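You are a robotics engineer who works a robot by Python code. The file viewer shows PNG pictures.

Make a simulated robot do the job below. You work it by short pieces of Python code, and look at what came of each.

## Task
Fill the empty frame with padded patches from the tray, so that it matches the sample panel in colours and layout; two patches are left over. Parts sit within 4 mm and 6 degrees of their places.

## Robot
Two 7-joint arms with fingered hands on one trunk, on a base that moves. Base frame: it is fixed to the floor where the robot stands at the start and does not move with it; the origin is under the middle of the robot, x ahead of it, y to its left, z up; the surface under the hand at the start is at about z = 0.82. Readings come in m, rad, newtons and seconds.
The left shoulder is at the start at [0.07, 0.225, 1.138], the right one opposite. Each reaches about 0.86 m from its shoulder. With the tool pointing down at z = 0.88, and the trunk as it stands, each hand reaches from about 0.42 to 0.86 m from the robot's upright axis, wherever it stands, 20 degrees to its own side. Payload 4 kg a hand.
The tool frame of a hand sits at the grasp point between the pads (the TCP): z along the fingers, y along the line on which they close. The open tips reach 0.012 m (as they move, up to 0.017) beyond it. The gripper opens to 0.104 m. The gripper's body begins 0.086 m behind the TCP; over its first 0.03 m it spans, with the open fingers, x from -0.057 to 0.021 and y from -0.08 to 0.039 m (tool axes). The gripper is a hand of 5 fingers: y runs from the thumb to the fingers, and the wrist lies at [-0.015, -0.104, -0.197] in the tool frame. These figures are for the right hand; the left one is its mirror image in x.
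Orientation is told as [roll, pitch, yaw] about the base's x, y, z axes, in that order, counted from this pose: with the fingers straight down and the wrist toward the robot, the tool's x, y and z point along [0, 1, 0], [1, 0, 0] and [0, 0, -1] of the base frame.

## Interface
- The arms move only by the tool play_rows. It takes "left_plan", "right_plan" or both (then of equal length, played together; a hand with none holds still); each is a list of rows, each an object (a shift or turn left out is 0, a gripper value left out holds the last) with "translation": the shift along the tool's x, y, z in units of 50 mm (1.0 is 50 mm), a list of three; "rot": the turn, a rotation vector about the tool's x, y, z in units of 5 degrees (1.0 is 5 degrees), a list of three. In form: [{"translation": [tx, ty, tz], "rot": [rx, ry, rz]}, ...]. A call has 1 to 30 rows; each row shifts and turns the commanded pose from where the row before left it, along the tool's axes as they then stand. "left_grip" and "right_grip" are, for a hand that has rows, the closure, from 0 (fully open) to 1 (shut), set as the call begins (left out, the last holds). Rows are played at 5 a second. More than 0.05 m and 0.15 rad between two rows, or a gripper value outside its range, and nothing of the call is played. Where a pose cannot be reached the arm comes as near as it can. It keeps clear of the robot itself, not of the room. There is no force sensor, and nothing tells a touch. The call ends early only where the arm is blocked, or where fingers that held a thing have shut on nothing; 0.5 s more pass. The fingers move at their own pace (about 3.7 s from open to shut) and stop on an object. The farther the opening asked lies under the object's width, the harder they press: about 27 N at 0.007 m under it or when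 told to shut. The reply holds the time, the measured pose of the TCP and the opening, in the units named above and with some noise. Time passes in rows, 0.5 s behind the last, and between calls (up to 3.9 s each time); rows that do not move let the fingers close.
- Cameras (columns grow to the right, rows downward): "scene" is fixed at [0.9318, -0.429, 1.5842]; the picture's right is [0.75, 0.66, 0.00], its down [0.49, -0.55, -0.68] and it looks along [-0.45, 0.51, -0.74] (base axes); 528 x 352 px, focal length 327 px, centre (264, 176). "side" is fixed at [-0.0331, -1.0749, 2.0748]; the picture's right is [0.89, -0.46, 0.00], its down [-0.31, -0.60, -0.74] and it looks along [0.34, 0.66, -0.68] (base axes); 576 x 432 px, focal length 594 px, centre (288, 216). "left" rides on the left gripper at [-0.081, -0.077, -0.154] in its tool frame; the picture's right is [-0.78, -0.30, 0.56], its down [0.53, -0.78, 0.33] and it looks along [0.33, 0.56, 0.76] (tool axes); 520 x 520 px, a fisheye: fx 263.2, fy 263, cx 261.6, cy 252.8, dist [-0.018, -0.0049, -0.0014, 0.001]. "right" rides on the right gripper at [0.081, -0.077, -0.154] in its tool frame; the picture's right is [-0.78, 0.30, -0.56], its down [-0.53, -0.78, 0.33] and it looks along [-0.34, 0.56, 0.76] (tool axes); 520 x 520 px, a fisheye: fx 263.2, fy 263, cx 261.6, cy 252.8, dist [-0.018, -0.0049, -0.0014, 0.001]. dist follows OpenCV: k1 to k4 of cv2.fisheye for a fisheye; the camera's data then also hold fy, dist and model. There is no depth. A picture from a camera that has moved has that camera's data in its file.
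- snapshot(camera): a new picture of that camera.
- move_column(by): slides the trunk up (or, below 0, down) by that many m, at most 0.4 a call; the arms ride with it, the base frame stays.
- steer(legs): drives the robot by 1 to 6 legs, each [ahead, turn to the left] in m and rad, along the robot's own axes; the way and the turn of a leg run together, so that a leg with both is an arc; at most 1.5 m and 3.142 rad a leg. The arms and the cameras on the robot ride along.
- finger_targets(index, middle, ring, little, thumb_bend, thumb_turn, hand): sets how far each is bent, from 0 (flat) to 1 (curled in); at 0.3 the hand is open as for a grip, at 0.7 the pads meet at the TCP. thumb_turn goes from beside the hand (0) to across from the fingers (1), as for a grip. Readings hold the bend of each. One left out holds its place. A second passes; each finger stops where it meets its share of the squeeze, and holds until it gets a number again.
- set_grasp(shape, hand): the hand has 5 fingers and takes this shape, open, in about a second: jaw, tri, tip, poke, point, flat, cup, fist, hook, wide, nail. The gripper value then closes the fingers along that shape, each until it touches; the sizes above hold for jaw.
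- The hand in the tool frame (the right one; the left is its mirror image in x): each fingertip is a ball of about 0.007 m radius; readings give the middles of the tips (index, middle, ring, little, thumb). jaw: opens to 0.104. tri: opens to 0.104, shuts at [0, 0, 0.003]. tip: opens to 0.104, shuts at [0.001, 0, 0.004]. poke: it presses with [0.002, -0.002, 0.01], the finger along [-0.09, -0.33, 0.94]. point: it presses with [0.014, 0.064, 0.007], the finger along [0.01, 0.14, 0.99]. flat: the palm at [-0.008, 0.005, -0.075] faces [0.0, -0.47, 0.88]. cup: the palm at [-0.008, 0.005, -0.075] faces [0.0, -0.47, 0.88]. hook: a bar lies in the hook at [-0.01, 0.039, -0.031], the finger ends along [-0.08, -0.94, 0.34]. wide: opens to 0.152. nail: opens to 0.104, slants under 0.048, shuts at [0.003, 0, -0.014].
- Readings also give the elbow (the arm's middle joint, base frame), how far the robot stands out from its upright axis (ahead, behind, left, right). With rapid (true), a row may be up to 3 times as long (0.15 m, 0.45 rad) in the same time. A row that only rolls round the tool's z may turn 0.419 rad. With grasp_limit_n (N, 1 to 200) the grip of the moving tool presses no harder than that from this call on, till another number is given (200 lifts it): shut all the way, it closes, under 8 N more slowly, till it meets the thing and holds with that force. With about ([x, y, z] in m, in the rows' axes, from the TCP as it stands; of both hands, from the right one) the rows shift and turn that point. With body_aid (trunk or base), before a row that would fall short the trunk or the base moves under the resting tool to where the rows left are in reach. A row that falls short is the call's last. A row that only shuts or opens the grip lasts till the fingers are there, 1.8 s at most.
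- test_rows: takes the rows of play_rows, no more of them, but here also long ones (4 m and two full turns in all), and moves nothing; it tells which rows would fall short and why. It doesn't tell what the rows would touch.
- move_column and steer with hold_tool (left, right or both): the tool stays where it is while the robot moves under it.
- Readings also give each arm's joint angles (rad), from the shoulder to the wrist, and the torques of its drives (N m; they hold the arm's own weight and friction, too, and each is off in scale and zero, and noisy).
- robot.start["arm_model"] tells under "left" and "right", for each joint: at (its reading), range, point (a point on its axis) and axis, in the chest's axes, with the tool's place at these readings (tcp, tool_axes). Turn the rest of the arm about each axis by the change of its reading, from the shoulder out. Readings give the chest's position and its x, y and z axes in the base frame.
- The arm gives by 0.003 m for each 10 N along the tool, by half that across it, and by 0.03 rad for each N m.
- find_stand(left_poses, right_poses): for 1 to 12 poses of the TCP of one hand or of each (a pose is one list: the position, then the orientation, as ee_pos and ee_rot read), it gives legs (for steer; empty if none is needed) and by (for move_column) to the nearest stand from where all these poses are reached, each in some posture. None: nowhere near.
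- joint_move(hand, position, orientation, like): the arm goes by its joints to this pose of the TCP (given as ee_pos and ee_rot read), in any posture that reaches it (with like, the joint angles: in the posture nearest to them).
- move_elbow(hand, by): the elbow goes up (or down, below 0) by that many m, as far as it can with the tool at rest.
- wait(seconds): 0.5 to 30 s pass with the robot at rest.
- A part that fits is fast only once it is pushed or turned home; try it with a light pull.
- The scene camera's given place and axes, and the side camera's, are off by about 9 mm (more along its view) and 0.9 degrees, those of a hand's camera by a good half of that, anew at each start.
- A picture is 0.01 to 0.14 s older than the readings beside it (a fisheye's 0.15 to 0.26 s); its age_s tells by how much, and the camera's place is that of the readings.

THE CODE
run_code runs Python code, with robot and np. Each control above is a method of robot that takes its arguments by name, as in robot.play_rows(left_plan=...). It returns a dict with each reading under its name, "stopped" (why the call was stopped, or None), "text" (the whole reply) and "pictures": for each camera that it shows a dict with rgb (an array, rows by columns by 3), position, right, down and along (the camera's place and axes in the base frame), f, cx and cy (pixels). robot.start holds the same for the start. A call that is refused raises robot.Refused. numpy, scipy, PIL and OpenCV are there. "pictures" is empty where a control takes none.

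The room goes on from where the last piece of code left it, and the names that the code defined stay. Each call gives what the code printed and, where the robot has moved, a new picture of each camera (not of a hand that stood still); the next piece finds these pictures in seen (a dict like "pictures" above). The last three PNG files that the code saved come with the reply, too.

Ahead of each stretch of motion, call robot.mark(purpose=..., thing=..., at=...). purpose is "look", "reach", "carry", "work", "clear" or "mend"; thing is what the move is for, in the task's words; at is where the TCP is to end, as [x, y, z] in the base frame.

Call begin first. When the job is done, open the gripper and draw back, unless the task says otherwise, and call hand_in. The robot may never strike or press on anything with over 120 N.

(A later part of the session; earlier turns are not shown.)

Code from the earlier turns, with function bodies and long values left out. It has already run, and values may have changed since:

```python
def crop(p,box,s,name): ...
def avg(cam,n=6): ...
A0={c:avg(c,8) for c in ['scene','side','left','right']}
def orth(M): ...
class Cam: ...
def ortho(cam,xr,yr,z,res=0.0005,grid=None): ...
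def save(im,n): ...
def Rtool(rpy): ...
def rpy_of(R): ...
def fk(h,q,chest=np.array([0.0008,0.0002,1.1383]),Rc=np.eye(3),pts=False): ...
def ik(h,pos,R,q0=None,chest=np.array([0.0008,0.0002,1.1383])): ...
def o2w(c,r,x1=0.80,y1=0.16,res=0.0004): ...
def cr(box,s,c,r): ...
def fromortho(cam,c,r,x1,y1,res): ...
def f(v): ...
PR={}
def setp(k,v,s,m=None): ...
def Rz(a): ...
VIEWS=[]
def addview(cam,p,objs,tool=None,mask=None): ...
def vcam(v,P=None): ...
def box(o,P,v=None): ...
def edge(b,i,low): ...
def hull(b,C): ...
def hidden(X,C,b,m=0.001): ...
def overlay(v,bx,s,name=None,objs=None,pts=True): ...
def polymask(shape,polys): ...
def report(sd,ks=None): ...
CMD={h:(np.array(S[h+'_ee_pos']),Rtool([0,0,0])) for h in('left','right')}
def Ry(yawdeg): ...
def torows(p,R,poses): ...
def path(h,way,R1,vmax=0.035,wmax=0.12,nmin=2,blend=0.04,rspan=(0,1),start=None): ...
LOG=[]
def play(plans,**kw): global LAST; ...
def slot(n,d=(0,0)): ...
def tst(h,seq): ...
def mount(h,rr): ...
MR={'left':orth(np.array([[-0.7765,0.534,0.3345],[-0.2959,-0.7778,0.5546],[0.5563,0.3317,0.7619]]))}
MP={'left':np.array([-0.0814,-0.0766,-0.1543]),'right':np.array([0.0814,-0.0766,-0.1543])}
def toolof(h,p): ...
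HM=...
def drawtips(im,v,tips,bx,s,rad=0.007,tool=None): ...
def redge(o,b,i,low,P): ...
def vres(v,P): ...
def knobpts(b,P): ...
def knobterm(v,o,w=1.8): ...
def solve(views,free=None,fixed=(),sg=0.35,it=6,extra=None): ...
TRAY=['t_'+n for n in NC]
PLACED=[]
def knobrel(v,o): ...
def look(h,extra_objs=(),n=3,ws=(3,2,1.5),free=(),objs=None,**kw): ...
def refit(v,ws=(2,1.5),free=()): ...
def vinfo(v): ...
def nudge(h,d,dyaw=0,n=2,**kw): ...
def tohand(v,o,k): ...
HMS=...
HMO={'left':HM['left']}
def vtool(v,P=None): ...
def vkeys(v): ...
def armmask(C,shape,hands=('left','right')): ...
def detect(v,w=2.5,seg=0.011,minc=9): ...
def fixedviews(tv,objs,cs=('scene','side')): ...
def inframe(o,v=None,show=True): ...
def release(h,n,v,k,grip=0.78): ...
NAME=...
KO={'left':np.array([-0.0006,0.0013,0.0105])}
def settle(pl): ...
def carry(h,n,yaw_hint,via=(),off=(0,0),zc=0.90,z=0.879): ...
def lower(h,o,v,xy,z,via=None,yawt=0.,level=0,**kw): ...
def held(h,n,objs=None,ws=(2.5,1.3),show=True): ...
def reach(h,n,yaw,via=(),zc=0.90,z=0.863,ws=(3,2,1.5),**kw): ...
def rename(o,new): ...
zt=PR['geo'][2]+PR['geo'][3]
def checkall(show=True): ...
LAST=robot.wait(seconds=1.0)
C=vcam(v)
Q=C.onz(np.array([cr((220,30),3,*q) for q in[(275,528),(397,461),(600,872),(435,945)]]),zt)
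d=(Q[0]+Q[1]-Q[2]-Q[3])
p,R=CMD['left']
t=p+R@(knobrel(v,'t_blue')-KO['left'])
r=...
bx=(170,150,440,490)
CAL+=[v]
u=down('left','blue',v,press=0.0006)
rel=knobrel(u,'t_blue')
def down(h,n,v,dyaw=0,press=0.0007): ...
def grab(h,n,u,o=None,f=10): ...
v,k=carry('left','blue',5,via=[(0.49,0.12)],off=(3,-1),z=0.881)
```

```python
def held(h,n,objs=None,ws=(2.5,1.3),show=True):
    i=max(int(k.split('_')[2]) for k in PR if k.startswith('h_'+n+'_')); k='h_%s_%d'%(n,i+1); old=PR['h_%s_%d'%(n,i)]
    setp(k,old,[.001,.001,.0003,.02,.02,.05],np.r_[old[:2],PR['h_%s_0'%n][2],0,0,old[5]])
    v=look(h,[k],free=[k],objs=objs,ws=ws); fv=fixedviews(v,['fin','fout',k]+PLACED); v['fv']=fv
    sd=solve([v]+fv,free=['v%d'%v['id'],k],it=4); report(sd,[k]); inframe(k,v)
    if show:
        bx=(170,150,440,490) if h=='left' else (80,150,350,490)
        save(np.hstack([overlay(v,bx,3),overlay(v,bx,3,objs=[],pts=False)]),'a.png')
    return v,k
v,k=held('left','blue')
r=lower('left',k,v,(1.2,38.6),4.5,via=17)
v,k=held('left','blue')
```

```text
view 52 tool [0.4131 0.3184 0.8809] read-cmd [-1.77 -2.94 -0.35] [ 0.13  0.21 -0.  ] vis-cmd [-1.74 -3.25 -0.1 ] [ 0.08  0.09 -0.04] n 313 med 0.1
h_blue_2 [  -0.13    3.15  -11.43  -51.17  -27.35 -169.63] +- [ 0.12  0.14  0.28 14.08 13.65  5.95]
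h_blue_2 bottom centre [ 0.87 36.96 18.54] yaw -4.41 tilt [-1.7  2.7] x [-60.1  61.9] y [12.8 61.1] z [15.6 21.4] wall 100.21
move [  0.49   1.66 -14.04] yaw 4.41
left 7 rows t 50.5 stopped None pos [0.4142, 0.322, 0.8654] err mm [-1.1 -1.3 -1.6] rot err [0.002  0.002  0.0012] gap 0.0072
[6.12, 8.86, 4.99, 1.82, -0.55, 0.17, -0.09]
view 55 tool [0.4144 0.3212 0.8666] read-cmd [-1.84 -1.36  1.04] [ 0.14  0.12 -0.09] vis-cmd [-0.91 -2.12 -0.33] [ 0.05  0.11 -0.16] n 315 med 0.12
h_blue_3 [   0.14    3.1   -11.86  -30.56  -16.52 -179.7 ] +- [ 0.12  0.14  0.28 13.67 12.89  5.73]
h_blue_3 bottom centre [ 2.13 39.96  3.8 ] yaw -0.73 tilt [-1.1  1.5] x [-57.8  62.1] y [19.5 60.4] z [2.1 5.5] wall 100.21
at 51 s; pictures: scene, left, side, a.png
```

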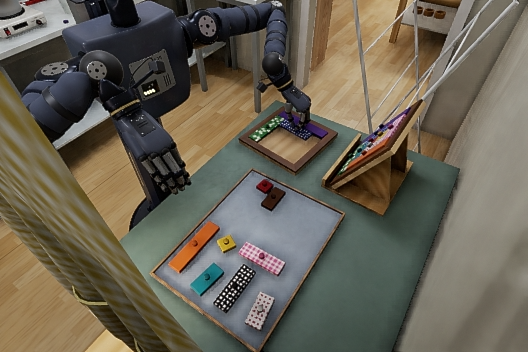

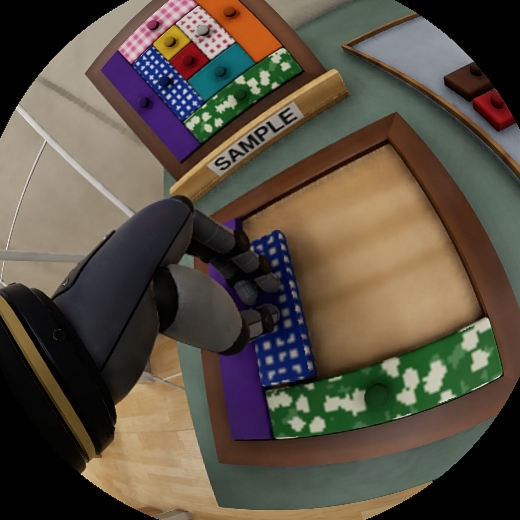

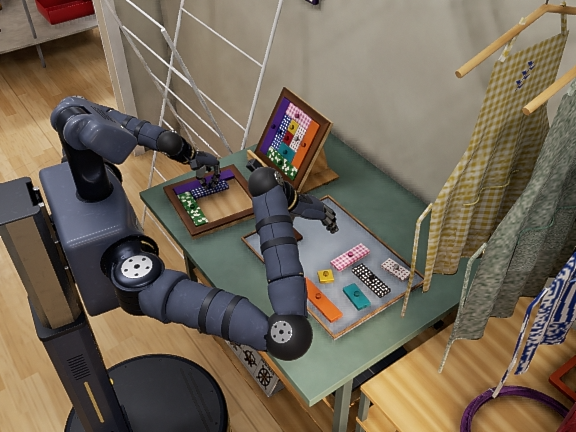

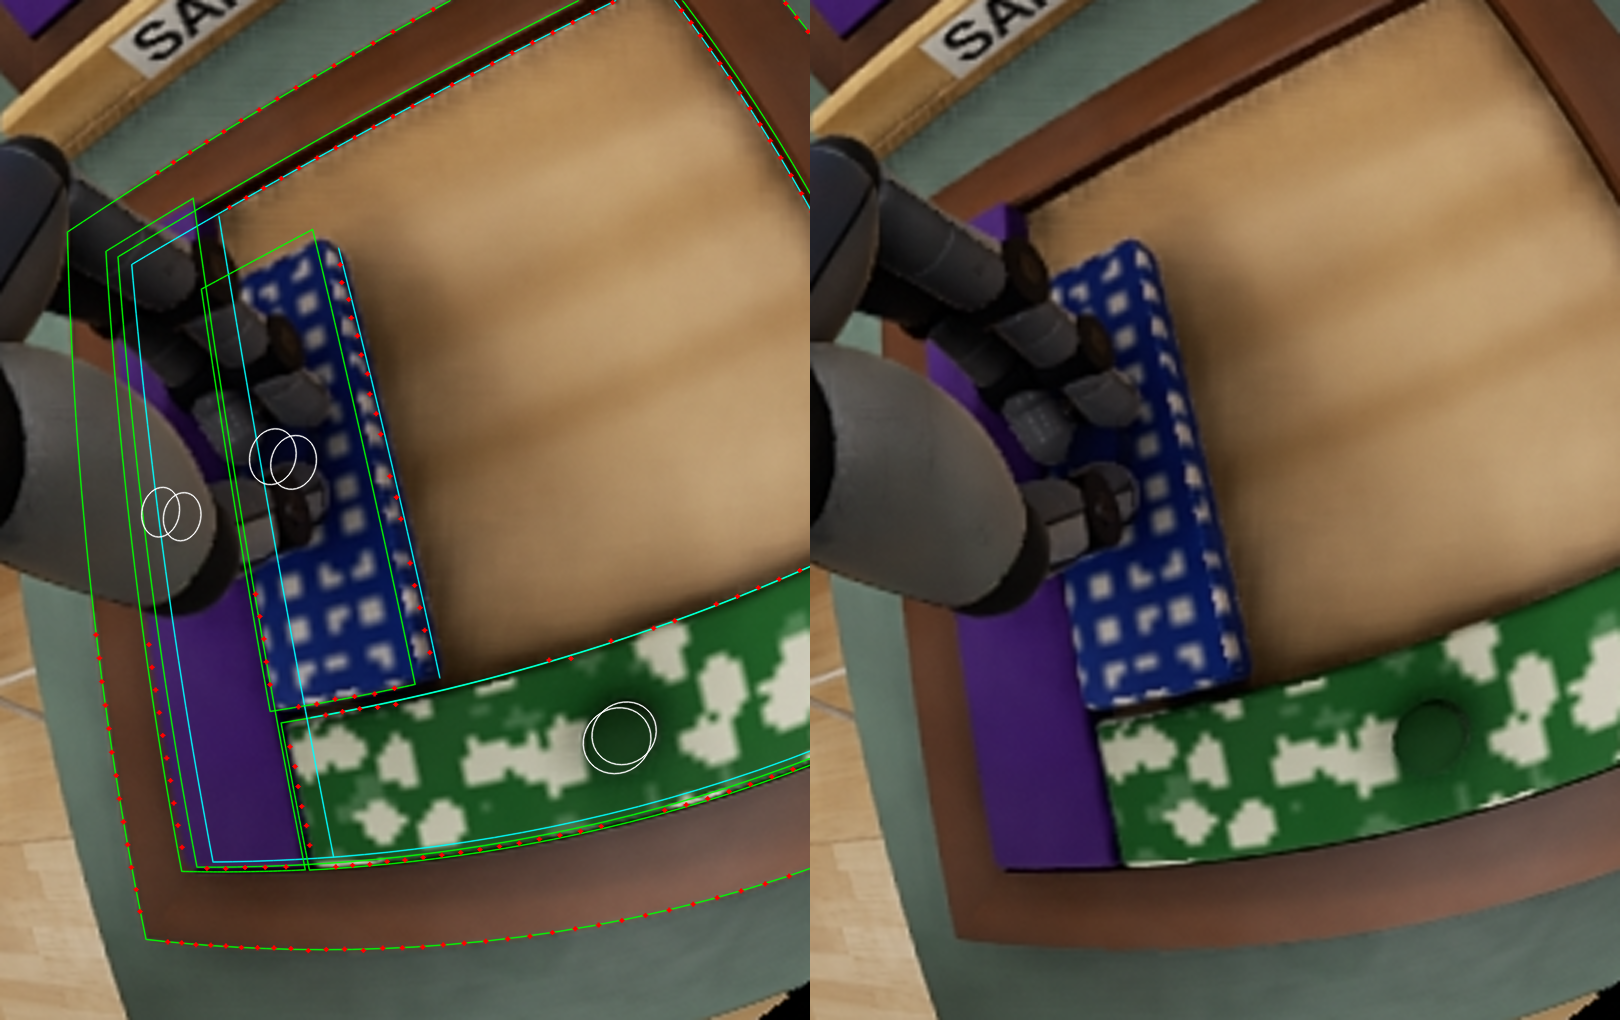

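```python
r=lower('left',k,v,(-2.0,41.4),0.3,via=3.2)
v,k=held('left','blue')
```

```text
move [-4.12  1.37 -3.5 ] yaw 0.73
left 4 rows t 51.8 stopped None pos [0.4115, 0.323, 0.8649] err mm [ 0.3 -1.7  1.4] rot err [ 0.002   0.001  -0.0006] gap 0.0055
[5.62, 9.05, 4.15, 2.84, -0.01, -0.04, -0.12]
view 58 tool [0.4109 0.3214 0.8643] read-cmd [-0.54 -2.07  1.83] [ 0.05 -0.01 -0.06] vis-cmd [-0.3  -3.34  0.86] [ 0.05  0.02 -0.14] n 306 med 0.11
h_blue_4 [   0.61    2.61  -11.64   12.5     1.21 -181.41] +- [ 0.56  0.18  0.28 18.73 13.09  5.72]
h_blue_4 bottom centre [-1.17 40.3   1.7 ] yaw -0.09 tilt [ 0.2 -0.7] x [-60.9  58.5] y [20.5 60.1] z [1.2 2.2] wall 100.21
at 52 s; pictures: scene, left, side, a.png
```

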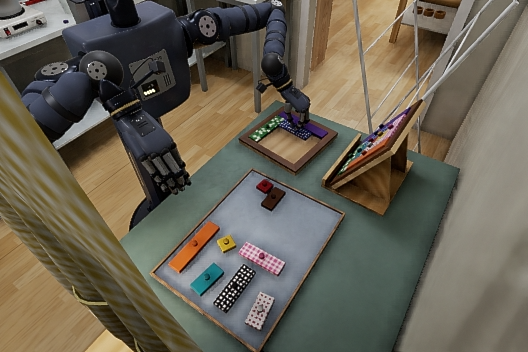

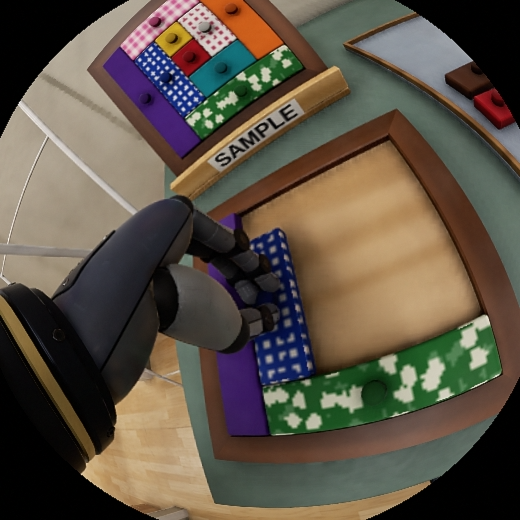

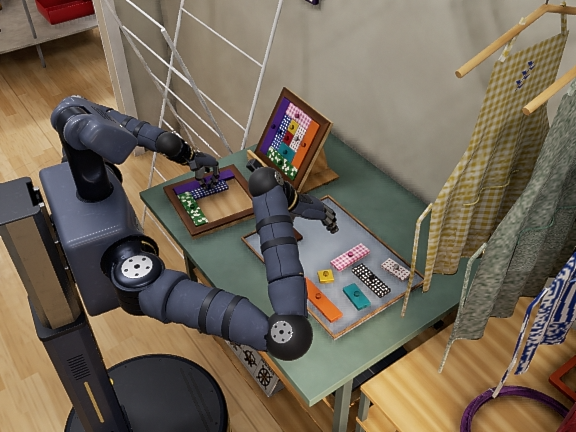

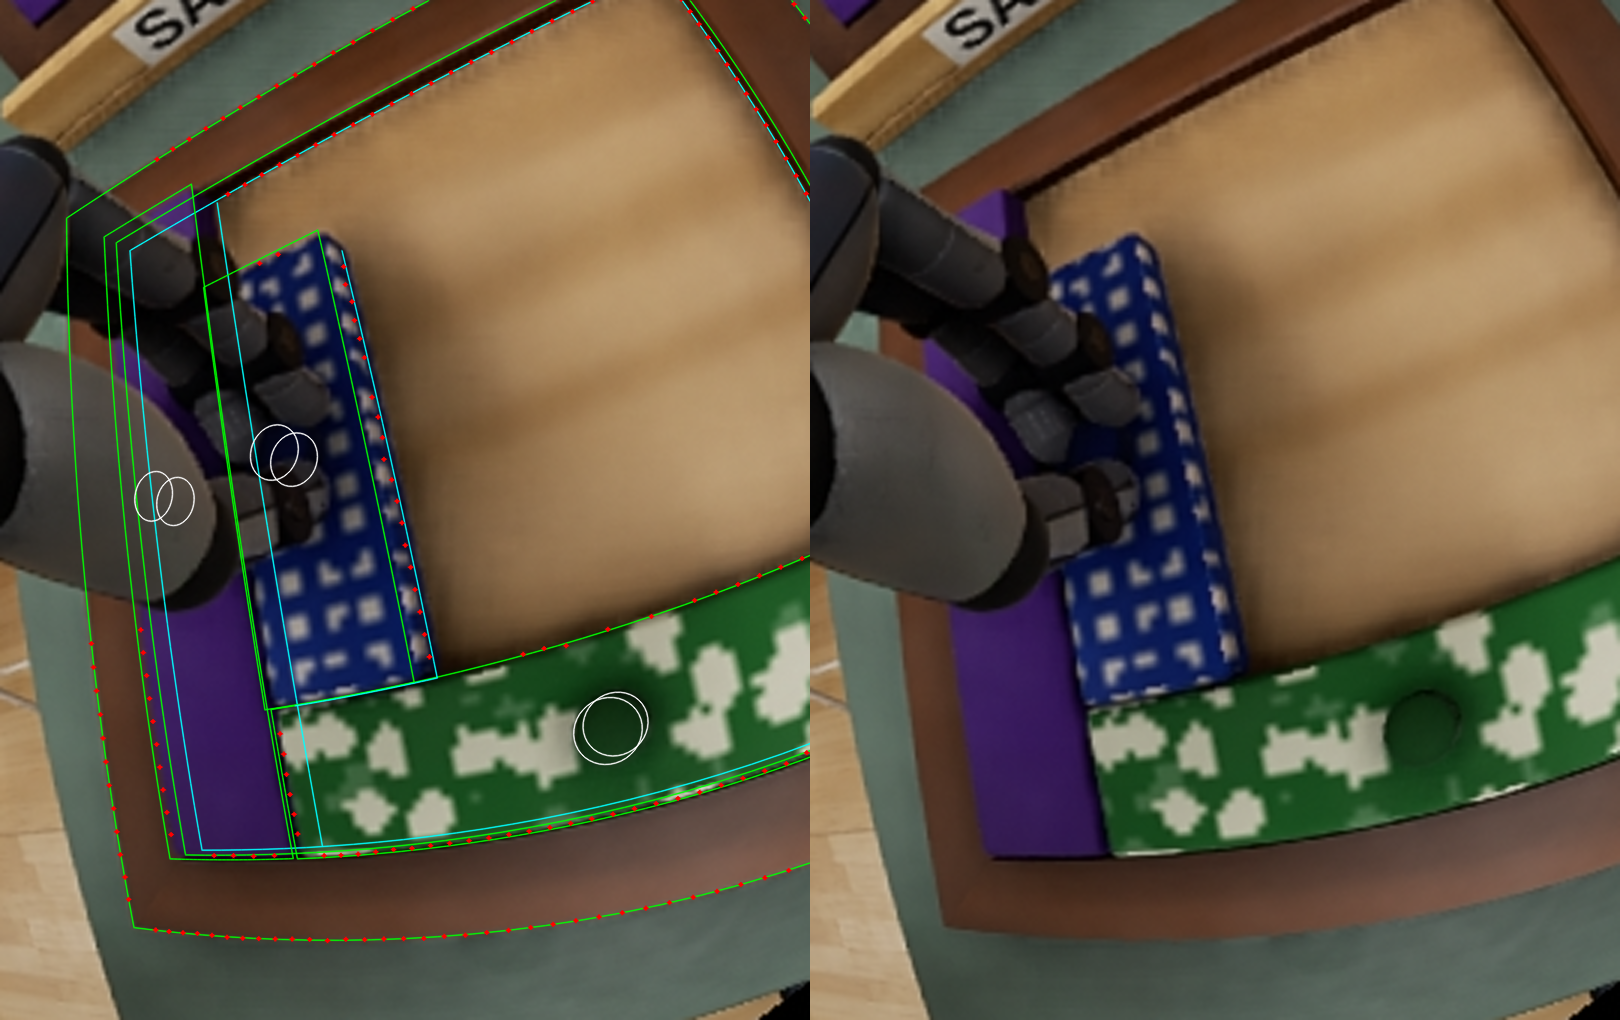

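```python
u=release('left','blue',v,k,0.77)
print(vcam(VIEWS[2]).onz([257,441],0.0))
crop(A0['scene'],(330,0,528,180),6,'a.png'); crop(A0['side'],(90,0,310,240),5,'b.png'); crop(VIEWS[25]['p'],(0,90,290,470),3,'c.png')
```

```text
left 1 rows t 53.1 stopped None pos [0.4107, 0.3221, 0.8632] err mm [-0.5 -2.6 -0.3] rot err [ 0.002   0.003  -0.0006] gap 0.0243
view 61 tool [0.4098 0.3211 0.8631] read-cmd [-2.32 -2.96 -0.07] [ 0.03  0.16 -0.09] vis-cmd [-1.44 -3.66 -0.39] [ 0.03  0.11 -0.13] n 294 med 0.12
f_blue bottom centre [-1.28 39.57  0.  ] yaw -0.04 tilt [0. 0.] x [-61.   58.4] y [19.9 59.3] z [0. 0.] wall 100.21
[0.2926 1.1416 0.    ]
at 53 s; pictures: scene, left, side, a.png, b.png, c.png
```

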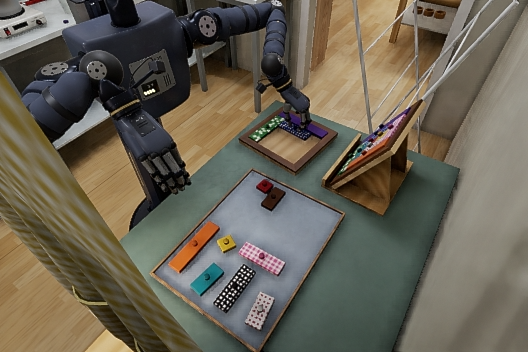

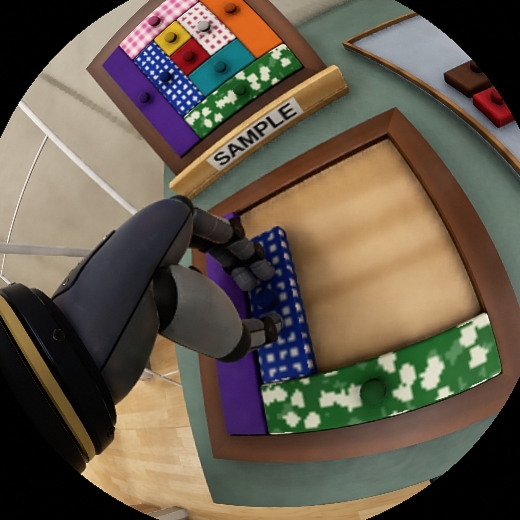

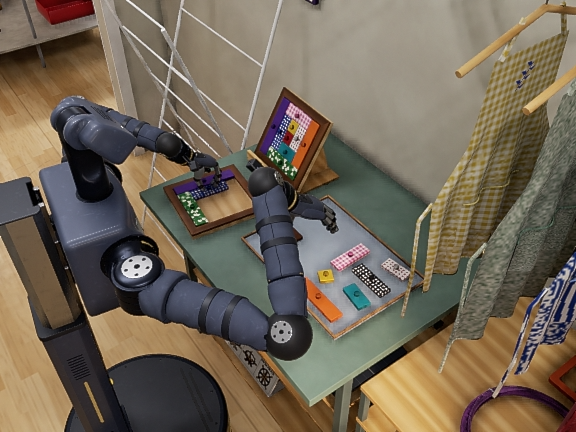

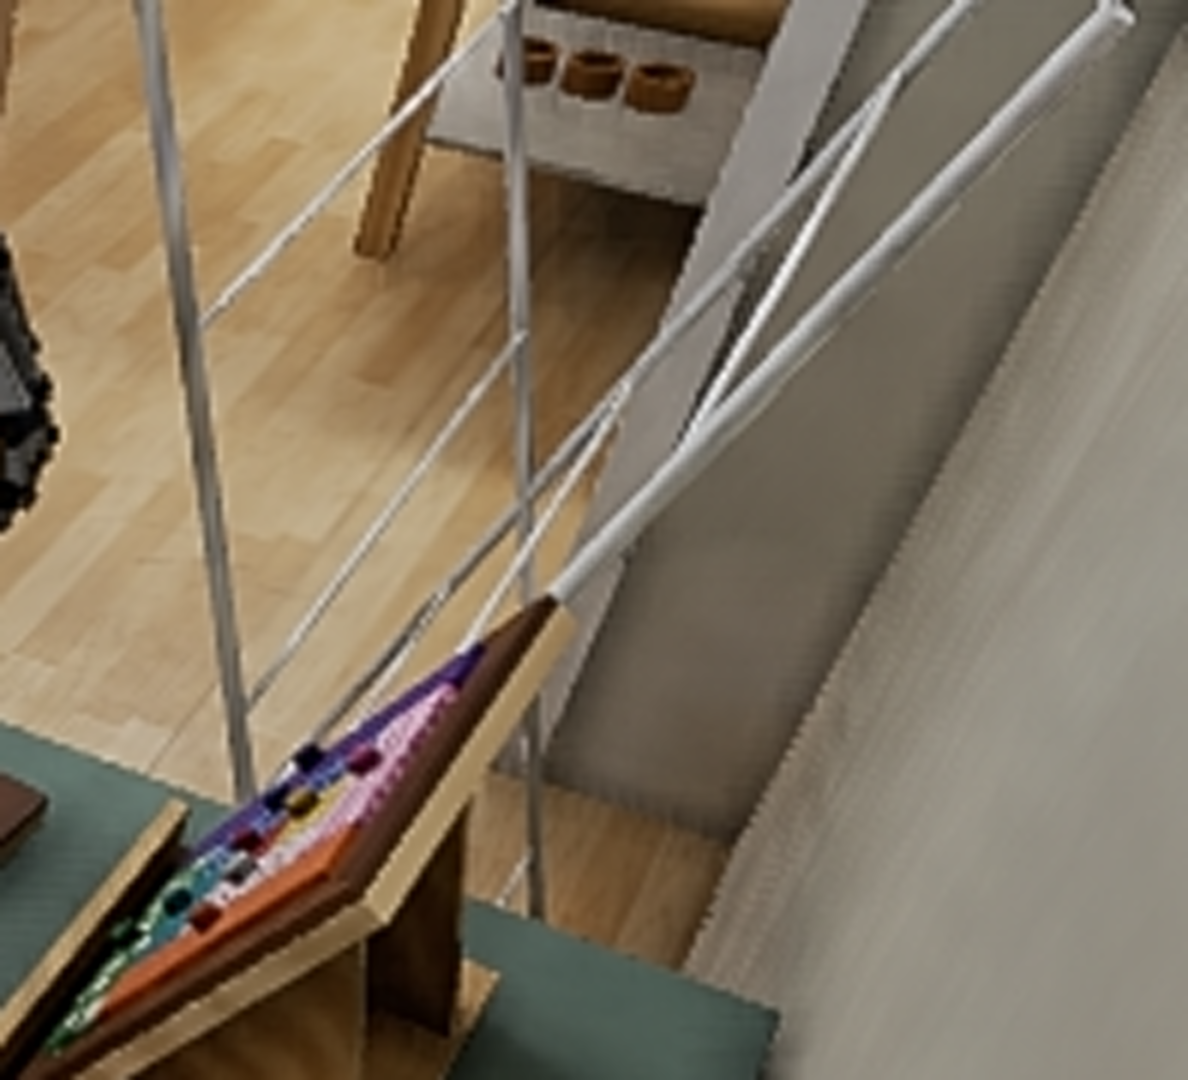

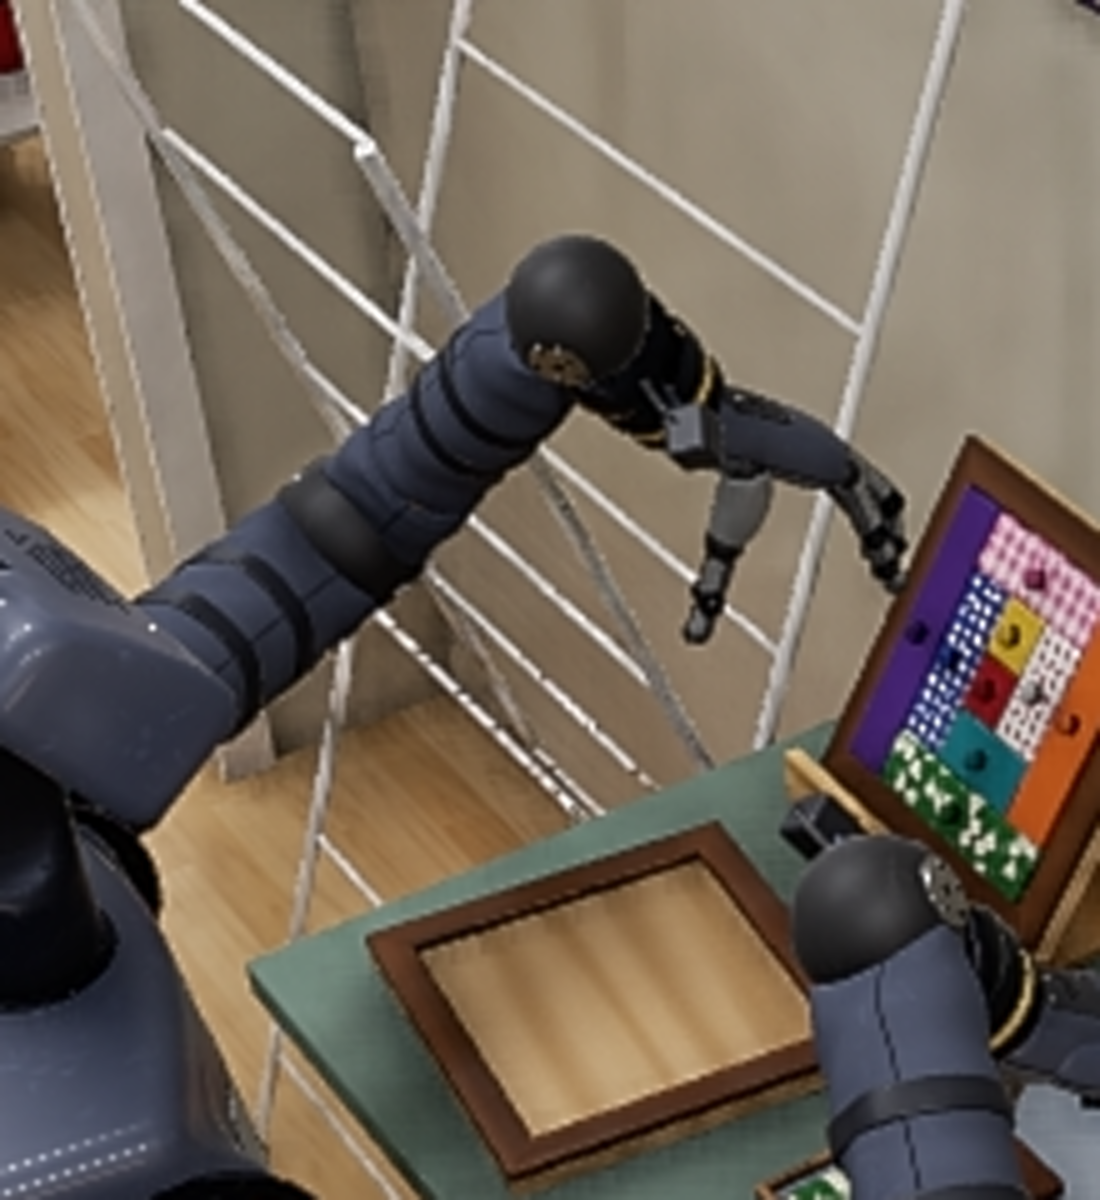

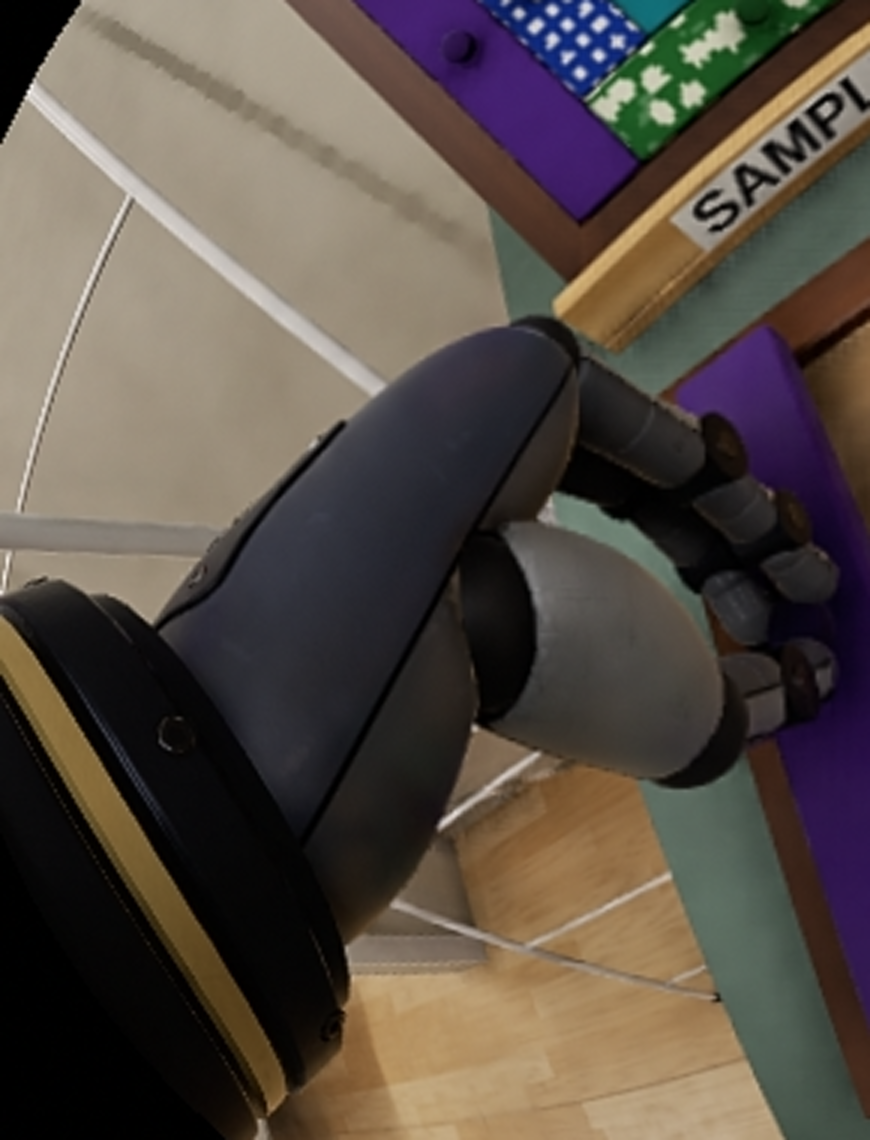

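```python
Cs,Cd=vcam(VIEWS[0]),vcam(VIEWS[1])
def rod(s1,s2,pts):
    n=np.cross(Cs.ray(s1),Cs.ray(s2)); return [Cd.pos+Cd.ray(q)*((Cs.pos-Cd.pos)@n)/(Cd.ray(q)@n) for q in pts]
ROD=rod(cr((330,0),6,148,0),cr((330,0),6,246,800),[cr((90,0),5,365,150),cr((90,0),5,705,765)]); print(ROD)
print(rod(cr((330,0),6,1118,12),cr((330,0),6,560,592),[cr((90,0),5,955,0),cr((90,0),5,765,745)]))
print(vcam(VIEWS[25]).proj(np.linspace(*ROD,8)))
for h,c,rr in LOG[-3:]+LOG[14:16]: print(c[0],rr['left_elbow'],rr['stands out'])
def roddist(X): a,b=ROD; t=np.clip((X-a)@(b-a)/((b-a)@(b-a)),0,1.5); return np.linalg.norm(X-a-t*(b-a))
for pos,yaw in[((.30,.48,.96),-10),((.28,.50,.96),0),((.25,.52,.95),0),((.22,.54,.93),0),((.25,.50,.95),-30),((.20,.55,.92),20),((.30,.46,.96),-40)]:
    q,e,mg=ik('left',np.array(pos),Ry(yaw),LAST['left_joint angles']); p,R,J=fk('left',q,pts=True)
    t=robot.test_rows(left_plan=torows(*CMD['left'],[(CMD['left'][0]+[0,0,.05],CMD['left'][1]),(np.array(pos),Ry(yaw))]))['text']
    print(pos,yaw,round(e,3),mg.min().round(2),mg.argmin()+1,'elbow',J[3],'wrist',J[5],'rod',[roddist(x).round(3) for x in(p,J[5],J[3])],t[:160].split('\n')[0])
```

```text
[array([0.4048, 0.5535, 1.2906]), array([0.5938, 0.5791, 0.7584])]
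[array([0.8251, 0.6141, 1.274 ]), array([0.6431, 0.5807, 0.7585])]
[[-177.0268  246.703 ]
 [-125.5901  253.332 ]
 [ -71.7765  259.3887]
 [ -12.7156  264.4117]
 [  46.6451  267.9925]
 [  99.305   270.2234]
 [ 142.2237  271.5027]
 [ 175.9234  272.2064]]
[0.4153 0.3233 0.867 ] [0.1063, 0.5508, 1.0961] [0.541, 0.27, 0.622, 0.559]
[0.4112 0.3247 0.8635] [0.1079, 0.5475, 1.097] [0.542, 0.27, 0.622, 0.559]
[0.4112 0.3247 0.8635] [0.1061, 0.5495, 1.0959] [0.541, 0.27, 0.622, 0.559]
[0.4116 0.3662 0.8709] [0.0704, 0.5531, 1.1659] [0.541, 0.27, 0.625, 0.559]
[0.4101 0.3663 0.8633] [0.0684, 0.5559, 1.1643] [0.541, 0.27, 0.625, 0.559]
(0.3, 0.48, 0.96) -10 0.0 0.28 4 elbow [-0.0455  0.4841  0.9687] wrist [0.1998 0.5129 1.1573] rod [np.float64(0.226), np.float64(0.242), np.float64(0.538)] every row is in reach
(0.28, 0.5, 0.96) 0 0.0 0.25 4 elbow [-0.0616  0.4711  0.9614] wrist [0.1756 0.515  1.1573] rod [np.float64(0.238), np.float64(0.264), np.float64(0.557)] every row is in reach
(0.25, 0.52, 0.95) 0 0.001 0.17 2 elbow [-0.1571  0.4649  1.1395] wrist [0.1456 0.535  1.1473] rod [np.float64(0.264), np.float64(0.293), np.float64(0.589)] every row is in reach
(0.22, 0.54, 0.93) 0 0.001 0.1 2 elbow [-0.1672  0.4471  1.1976] wrist [0.1156 0.555  1.1273] rod [np.float64(0.296), np.float64(0.327), np.float64(0.589)] every row is in reach
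(0.25, 0.5, 0.95) -30 0.001 0.27 2 elbow [-0.1331  0.485   1.1561] wrist [0.1671 0.5652 1.1473] rod [np.float64(0.268), np.float64(0.272), np.float64(0.559)] every row is in reach
(0.2, 0.55, 0.92) 20 0.001 0.02 2 elbow [-0.0605  0.4267  1.3653] wrist [0.0968 0.5283 1.1173] rod [np.float64(0.317), np.float64(0.349), np.float64(0.488)] left hand would fall short: row 2 (row 2: joint 4 at its end (1 is at the shoulder); short by 0.21 m and 0.105 rad; another posture of the arm reaches the last 
(0.3, 0.46, 0.96) -40 0.002 0.41 4 elbow [-0.0792  0.5163  1.1844] wrist [0.2297 0.5386 1.1573] rod [np.float64(0.235), np.float64(0.21), np.float64(0.497)] every row is in reach
at 53 s; pictures: scene, side
```

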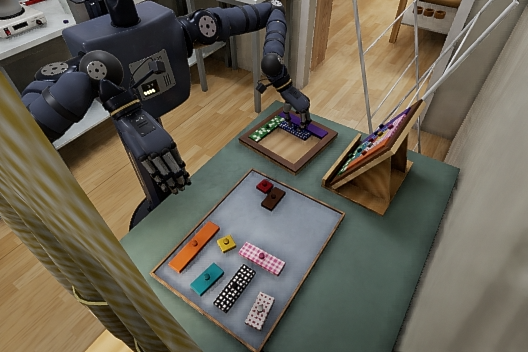

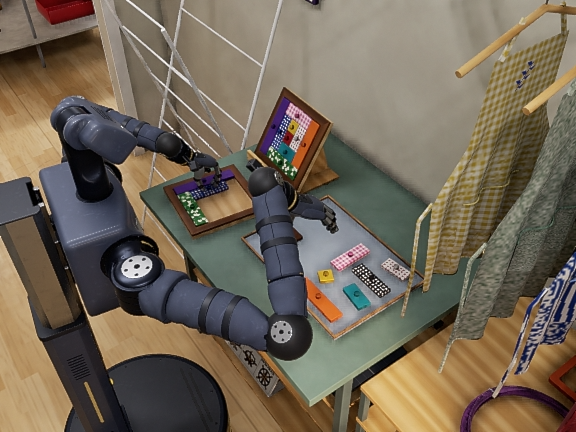

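```python
def tri(obs):
    A=np.zeros((3,3));b=np.zeros(3)
    for C,u in obs: d=C.ray(u); M=np.eye(3)-np.outer(d,d); A+=M; b+=M@C.pos
    X=np.linalg.solve(A,b); return X,[np.round(C.proj(X)-u,1) for C,u in obs]
Cr=vcam(VIEWS[3]); print(tri([(Cr,(357,164)),(Cd,(405,315))]),tri([(Cr,(462,99)),(Cd,(431,205))]),tri([(Cr,(378,160)),(Cd,(424,288))]))
crop(A0['right'],(330,70,520,330),4,'a.png'); crop(A0['side'],(380,0,576,380),3,'b.png')
for pos,yaw in[((.33,.48,.95),-15),((.33,.48,.95),-5),((.34,.48,.96),-25)]:
    R=Ry(yaw); C=Cam(A0['left'],np.array(pos)+R@MP['left'],R@MR['left']); b=box('fin',PR); print(pos,yaw,np.round([C.proj(edge(b,i,0)[0]) for i in range(4)]).tolist())
```

```text
(array([ 0.6813, -0.3617,  1.0179]), [array([-11.3,  75.6]), array([  9.2, -50.8])]) (array([ 0.7082, -0.3213,  1.2452]), [array([-7.4, 43. ]), array([ -3.3, -26.8])]) (array([ 0.7185, -0.3668,  1.0576]), [array([-10.5,  55.8]), array([  6.6, -39.1])])
(0.33, 0.48, 0.95) -15 [[368.0, 91.0], [285.0, 177.0], [395.0, 265.0], [485.0, 141.0]]
(0.33, 0.48, 0.95) -5 [[404.0, 91.0], [307.0, 167.0], [404.0, 279.0], [517.0, 167.0]]
(0.34, 0.48, 0.96) -25 [[341.0, 102.0], [273.0, 195.0], [394.0, 261.0], [458.0, 131.0]]
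at 53 s; pictures: a.png, b.png
```

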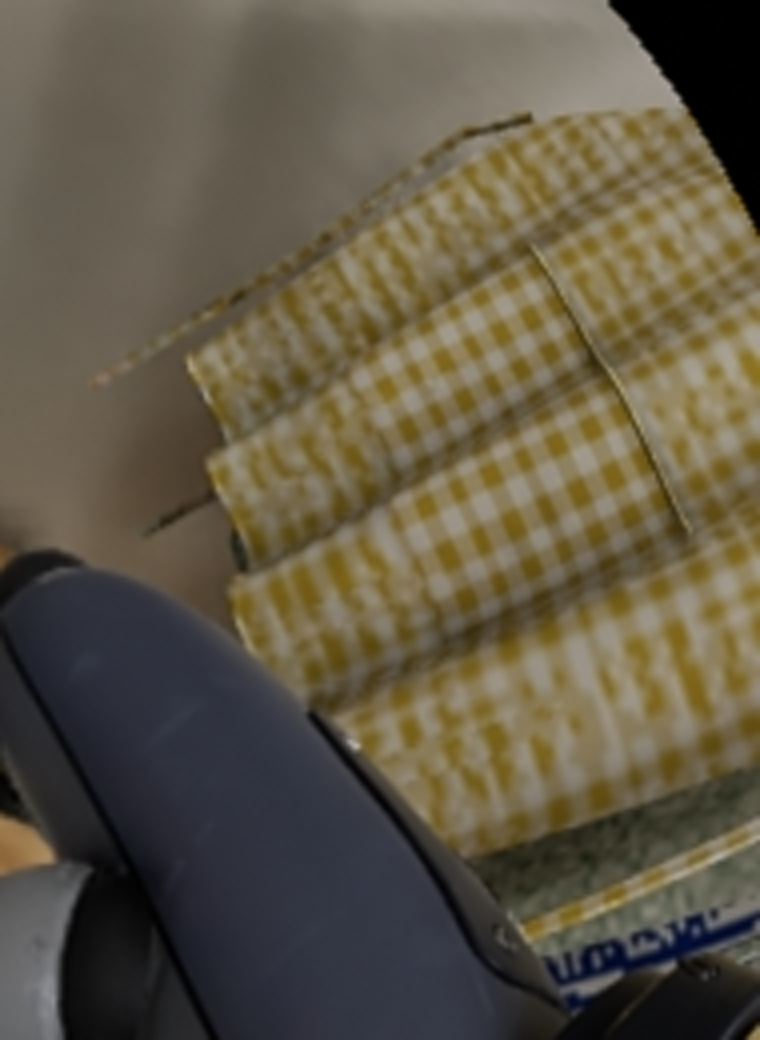

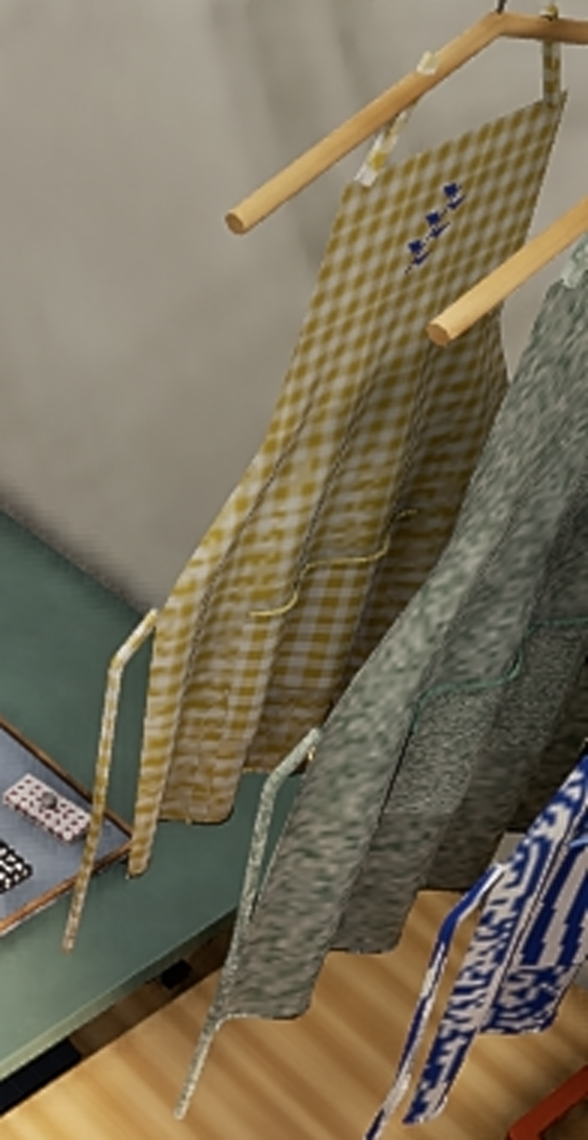

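```python
print(tri([(Cr,(502,203)),(Cd,(464,205))]),tri([(Cr,(463,131)),(Cd,(518,171))]))
C4=vcam(VIEWS[4]); print(tri([(C4,(99,166)),(Cd,(403,316))]))
for q in[(403,316),(426,292),(418,222)]:
    d=Cd.ray(q); X=Cd.pos+d*(tri([(Cr,(502,203)),(Cd,(464,205))])[0][1]-0.01-Cd.pos[1])/d[1]; print(X,C4.proj(X),Cr.proj(X))
for n,yaw in[('orange',37),('teal',40),('teal',60),('white',20),('white',45),('pink',-10),('yellow',50)]:
    q,e,mg=ik('right',np.r_[PR['t_'+n][:2],.9],Ry(yaw)); p,R,J=fk('right',q,pts=True); print(n,yaw,round(e,3),mg.min().round(2),J[3],J[5])
```

```text
(array([ 0.697 , -0.448 ,  1.2733]), [array([-0.3,  0.9]), array([ 0.1, -0.8])]) (array([ 0.8736, -0.4146,  1.2732]), [array([-0.4,  1.3]), array([ 0. , -1.3])])
(array([ 0.705 , -0.3432,  0.9129]), [array([ 39.6, -16. ]), array([  8.5, -31.9])])
[ 0.584  -0.458   0.9866] [163.9308  63.0193] [358.7471 321.3205]
[ 0.6386 -0.458   1.0409] [126.9958  65.6093] [387.4442 286.069 ]
[ 0.5717 -0.458   1.2878] [ 63.5026 -16.8011] [536.3103 274.2605]
orange 37 0.0 0.46 [ 0.2138 -0.5153  1.0721] [ 0.4291 -0.2926  1.0972]
teal 40 0.0 0.9 [ 0.2578 -0.4864  1.0622] [ 0.5279 -0.3369  1.0972]
teal 60 0.0 0.83 [ 0.2738 -0.4732  1.0589] [ 0.5591 -0.3563  1.0972]
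white 20 0.0 0.91 [ 0.3591 -0.3697  1.067 ] [ 0.6547 -0.279   1.0972]
white 45 0.0 0.59 [ 0.3754 -0.3363  1.0753] [ 0.6844 -0.3136  1.0972]
pink -10 0.0 0.69 [ 0.3646 -0.3712  1.1004] [ 0.555  -0.1257  1.0972]
yellow 50 0.0 0.75 [ 0.2848 -0.4639  1.0593] [ 0.5057 -0.2487  1.0972]
at 53 s; pictures: none, as the robot has not moved
```

```python
a=CMD['left'][0]
robot.mark(purpose='clear',thing=NAME['blue'],at=[0.33,0.48,0.95])
r=play({'left':settle(path('left',[a+[0,0,.05],[0.33,0.48,0.95]],Ry(-15),vmax=.04,blend=.03,rspan=(.12,1)))})
HM['right']=HMO['right']
vl=look('left',free=['f_blue']); inframe('f_blue'); overlay(vl,(250,50,520,310),4,'b.png')
fv=checkall(False)
b=PR['t_orange'][:2]
robot.mark(purpose='reach',thing=NAME['orange'],at=[float(b[0]),float(b[1]),0.851])
LAST=robot.set_grasp(shape='tri',hand='right')
r=play({'right':settle(path('right',[np.r_[b,0.866]],Ry(38),vmax=.028))},right_grip=0.76); print(r['right_fingertips'],r['right_joint torques'])
v=look('right',ws=(4,2.5,1.5)); print(knobrel(v,'t_orange'))
bx=(60,100,400,490); save(drawtips(overlay(v,bx,3),v,r['right_fingertips'][:2]+r['right_fingertips'][4:],bx,3),'a.png')
```

```text
left 10 rows t 55.3 stopped None pos [0.3312, 0.4789, 0.9483] err mm [ 1.2 -1.1 -1.7] rot err [-0.001  -0.006   0.0008] gap 0.024
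view 62 tool [0.3327 0.4776 0.9478] read-cmd [ 1.34 -1.27 -1.8 ] [-0.2  -0.48 -0.08] vis-cmd [ 2.68 -2.38 -2.22] [-0.39 -0.36  0.15] n 158 med 0.09
f_blue bottom centre [-1.41 38.23  0.  ] yaw -0.20 tilt [0. 0.] x [-61.2  58.3] y [18.3 58.1] z [0. 0.] wall 100.21
scene fin:15/0.18 fout:23/0.08 tin:57/0.15 t_pink:16/0.12 t_orange:26/0.16 t_yellow:6/0.31 t_red:2/0.18 t_white:9/0.12 t_teal:16/0.10 t_brown:11/0.12 t_black:22/0.20 f_green:10/0.09 f_purple:9/0.10 f_blue:8/0.08
side fin:6/0.19 fout:16/0.08 tin:46/0.05 t_pink:14/0.09 t_orange:15/0.05 t_yellow:5/0.22 t_red:0/9.00 t_white:8/0.18 t_teal:12/0.02 t_brown:0/9.00 t_black:14/0.13 f_green:7/0.11 f_purple:10/0.25 f_blue:7/0.03
right 14 rows t 59.3 stopped None pos [0.5017, -0.2166, 0.8661] err mm [-1.8  1.2  0.1] rot err [ 0.      0.002  -0.0042] gap 0.0273
[[0.0076, 0.0193, 0.0033], [-0.0088, 0.0205, 0.0031], [-0.0251, -0.0058, -0.0545], [-0.0374, -0.0079, -0.0619], [-0.0003, -0.0213, 0.0031]] [9.59, 4.3, 8.35, 3.96, -0.04, 0.79, 0.01]
view 65 tool [ 0.5046 -0.2171  0.8649] read-cmd [1.14 0.11 0.2 ] [-0.02  0.05 -0.14] vis-cmd [ 1.11  0.69 -1.15] [ 0.03 -0.18  0.05] n 208 med 0.19
[ 0.0002 -0.0014  0.0241]
at 59 s; pictures: scene, right, left, side, b.png, a.png
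```

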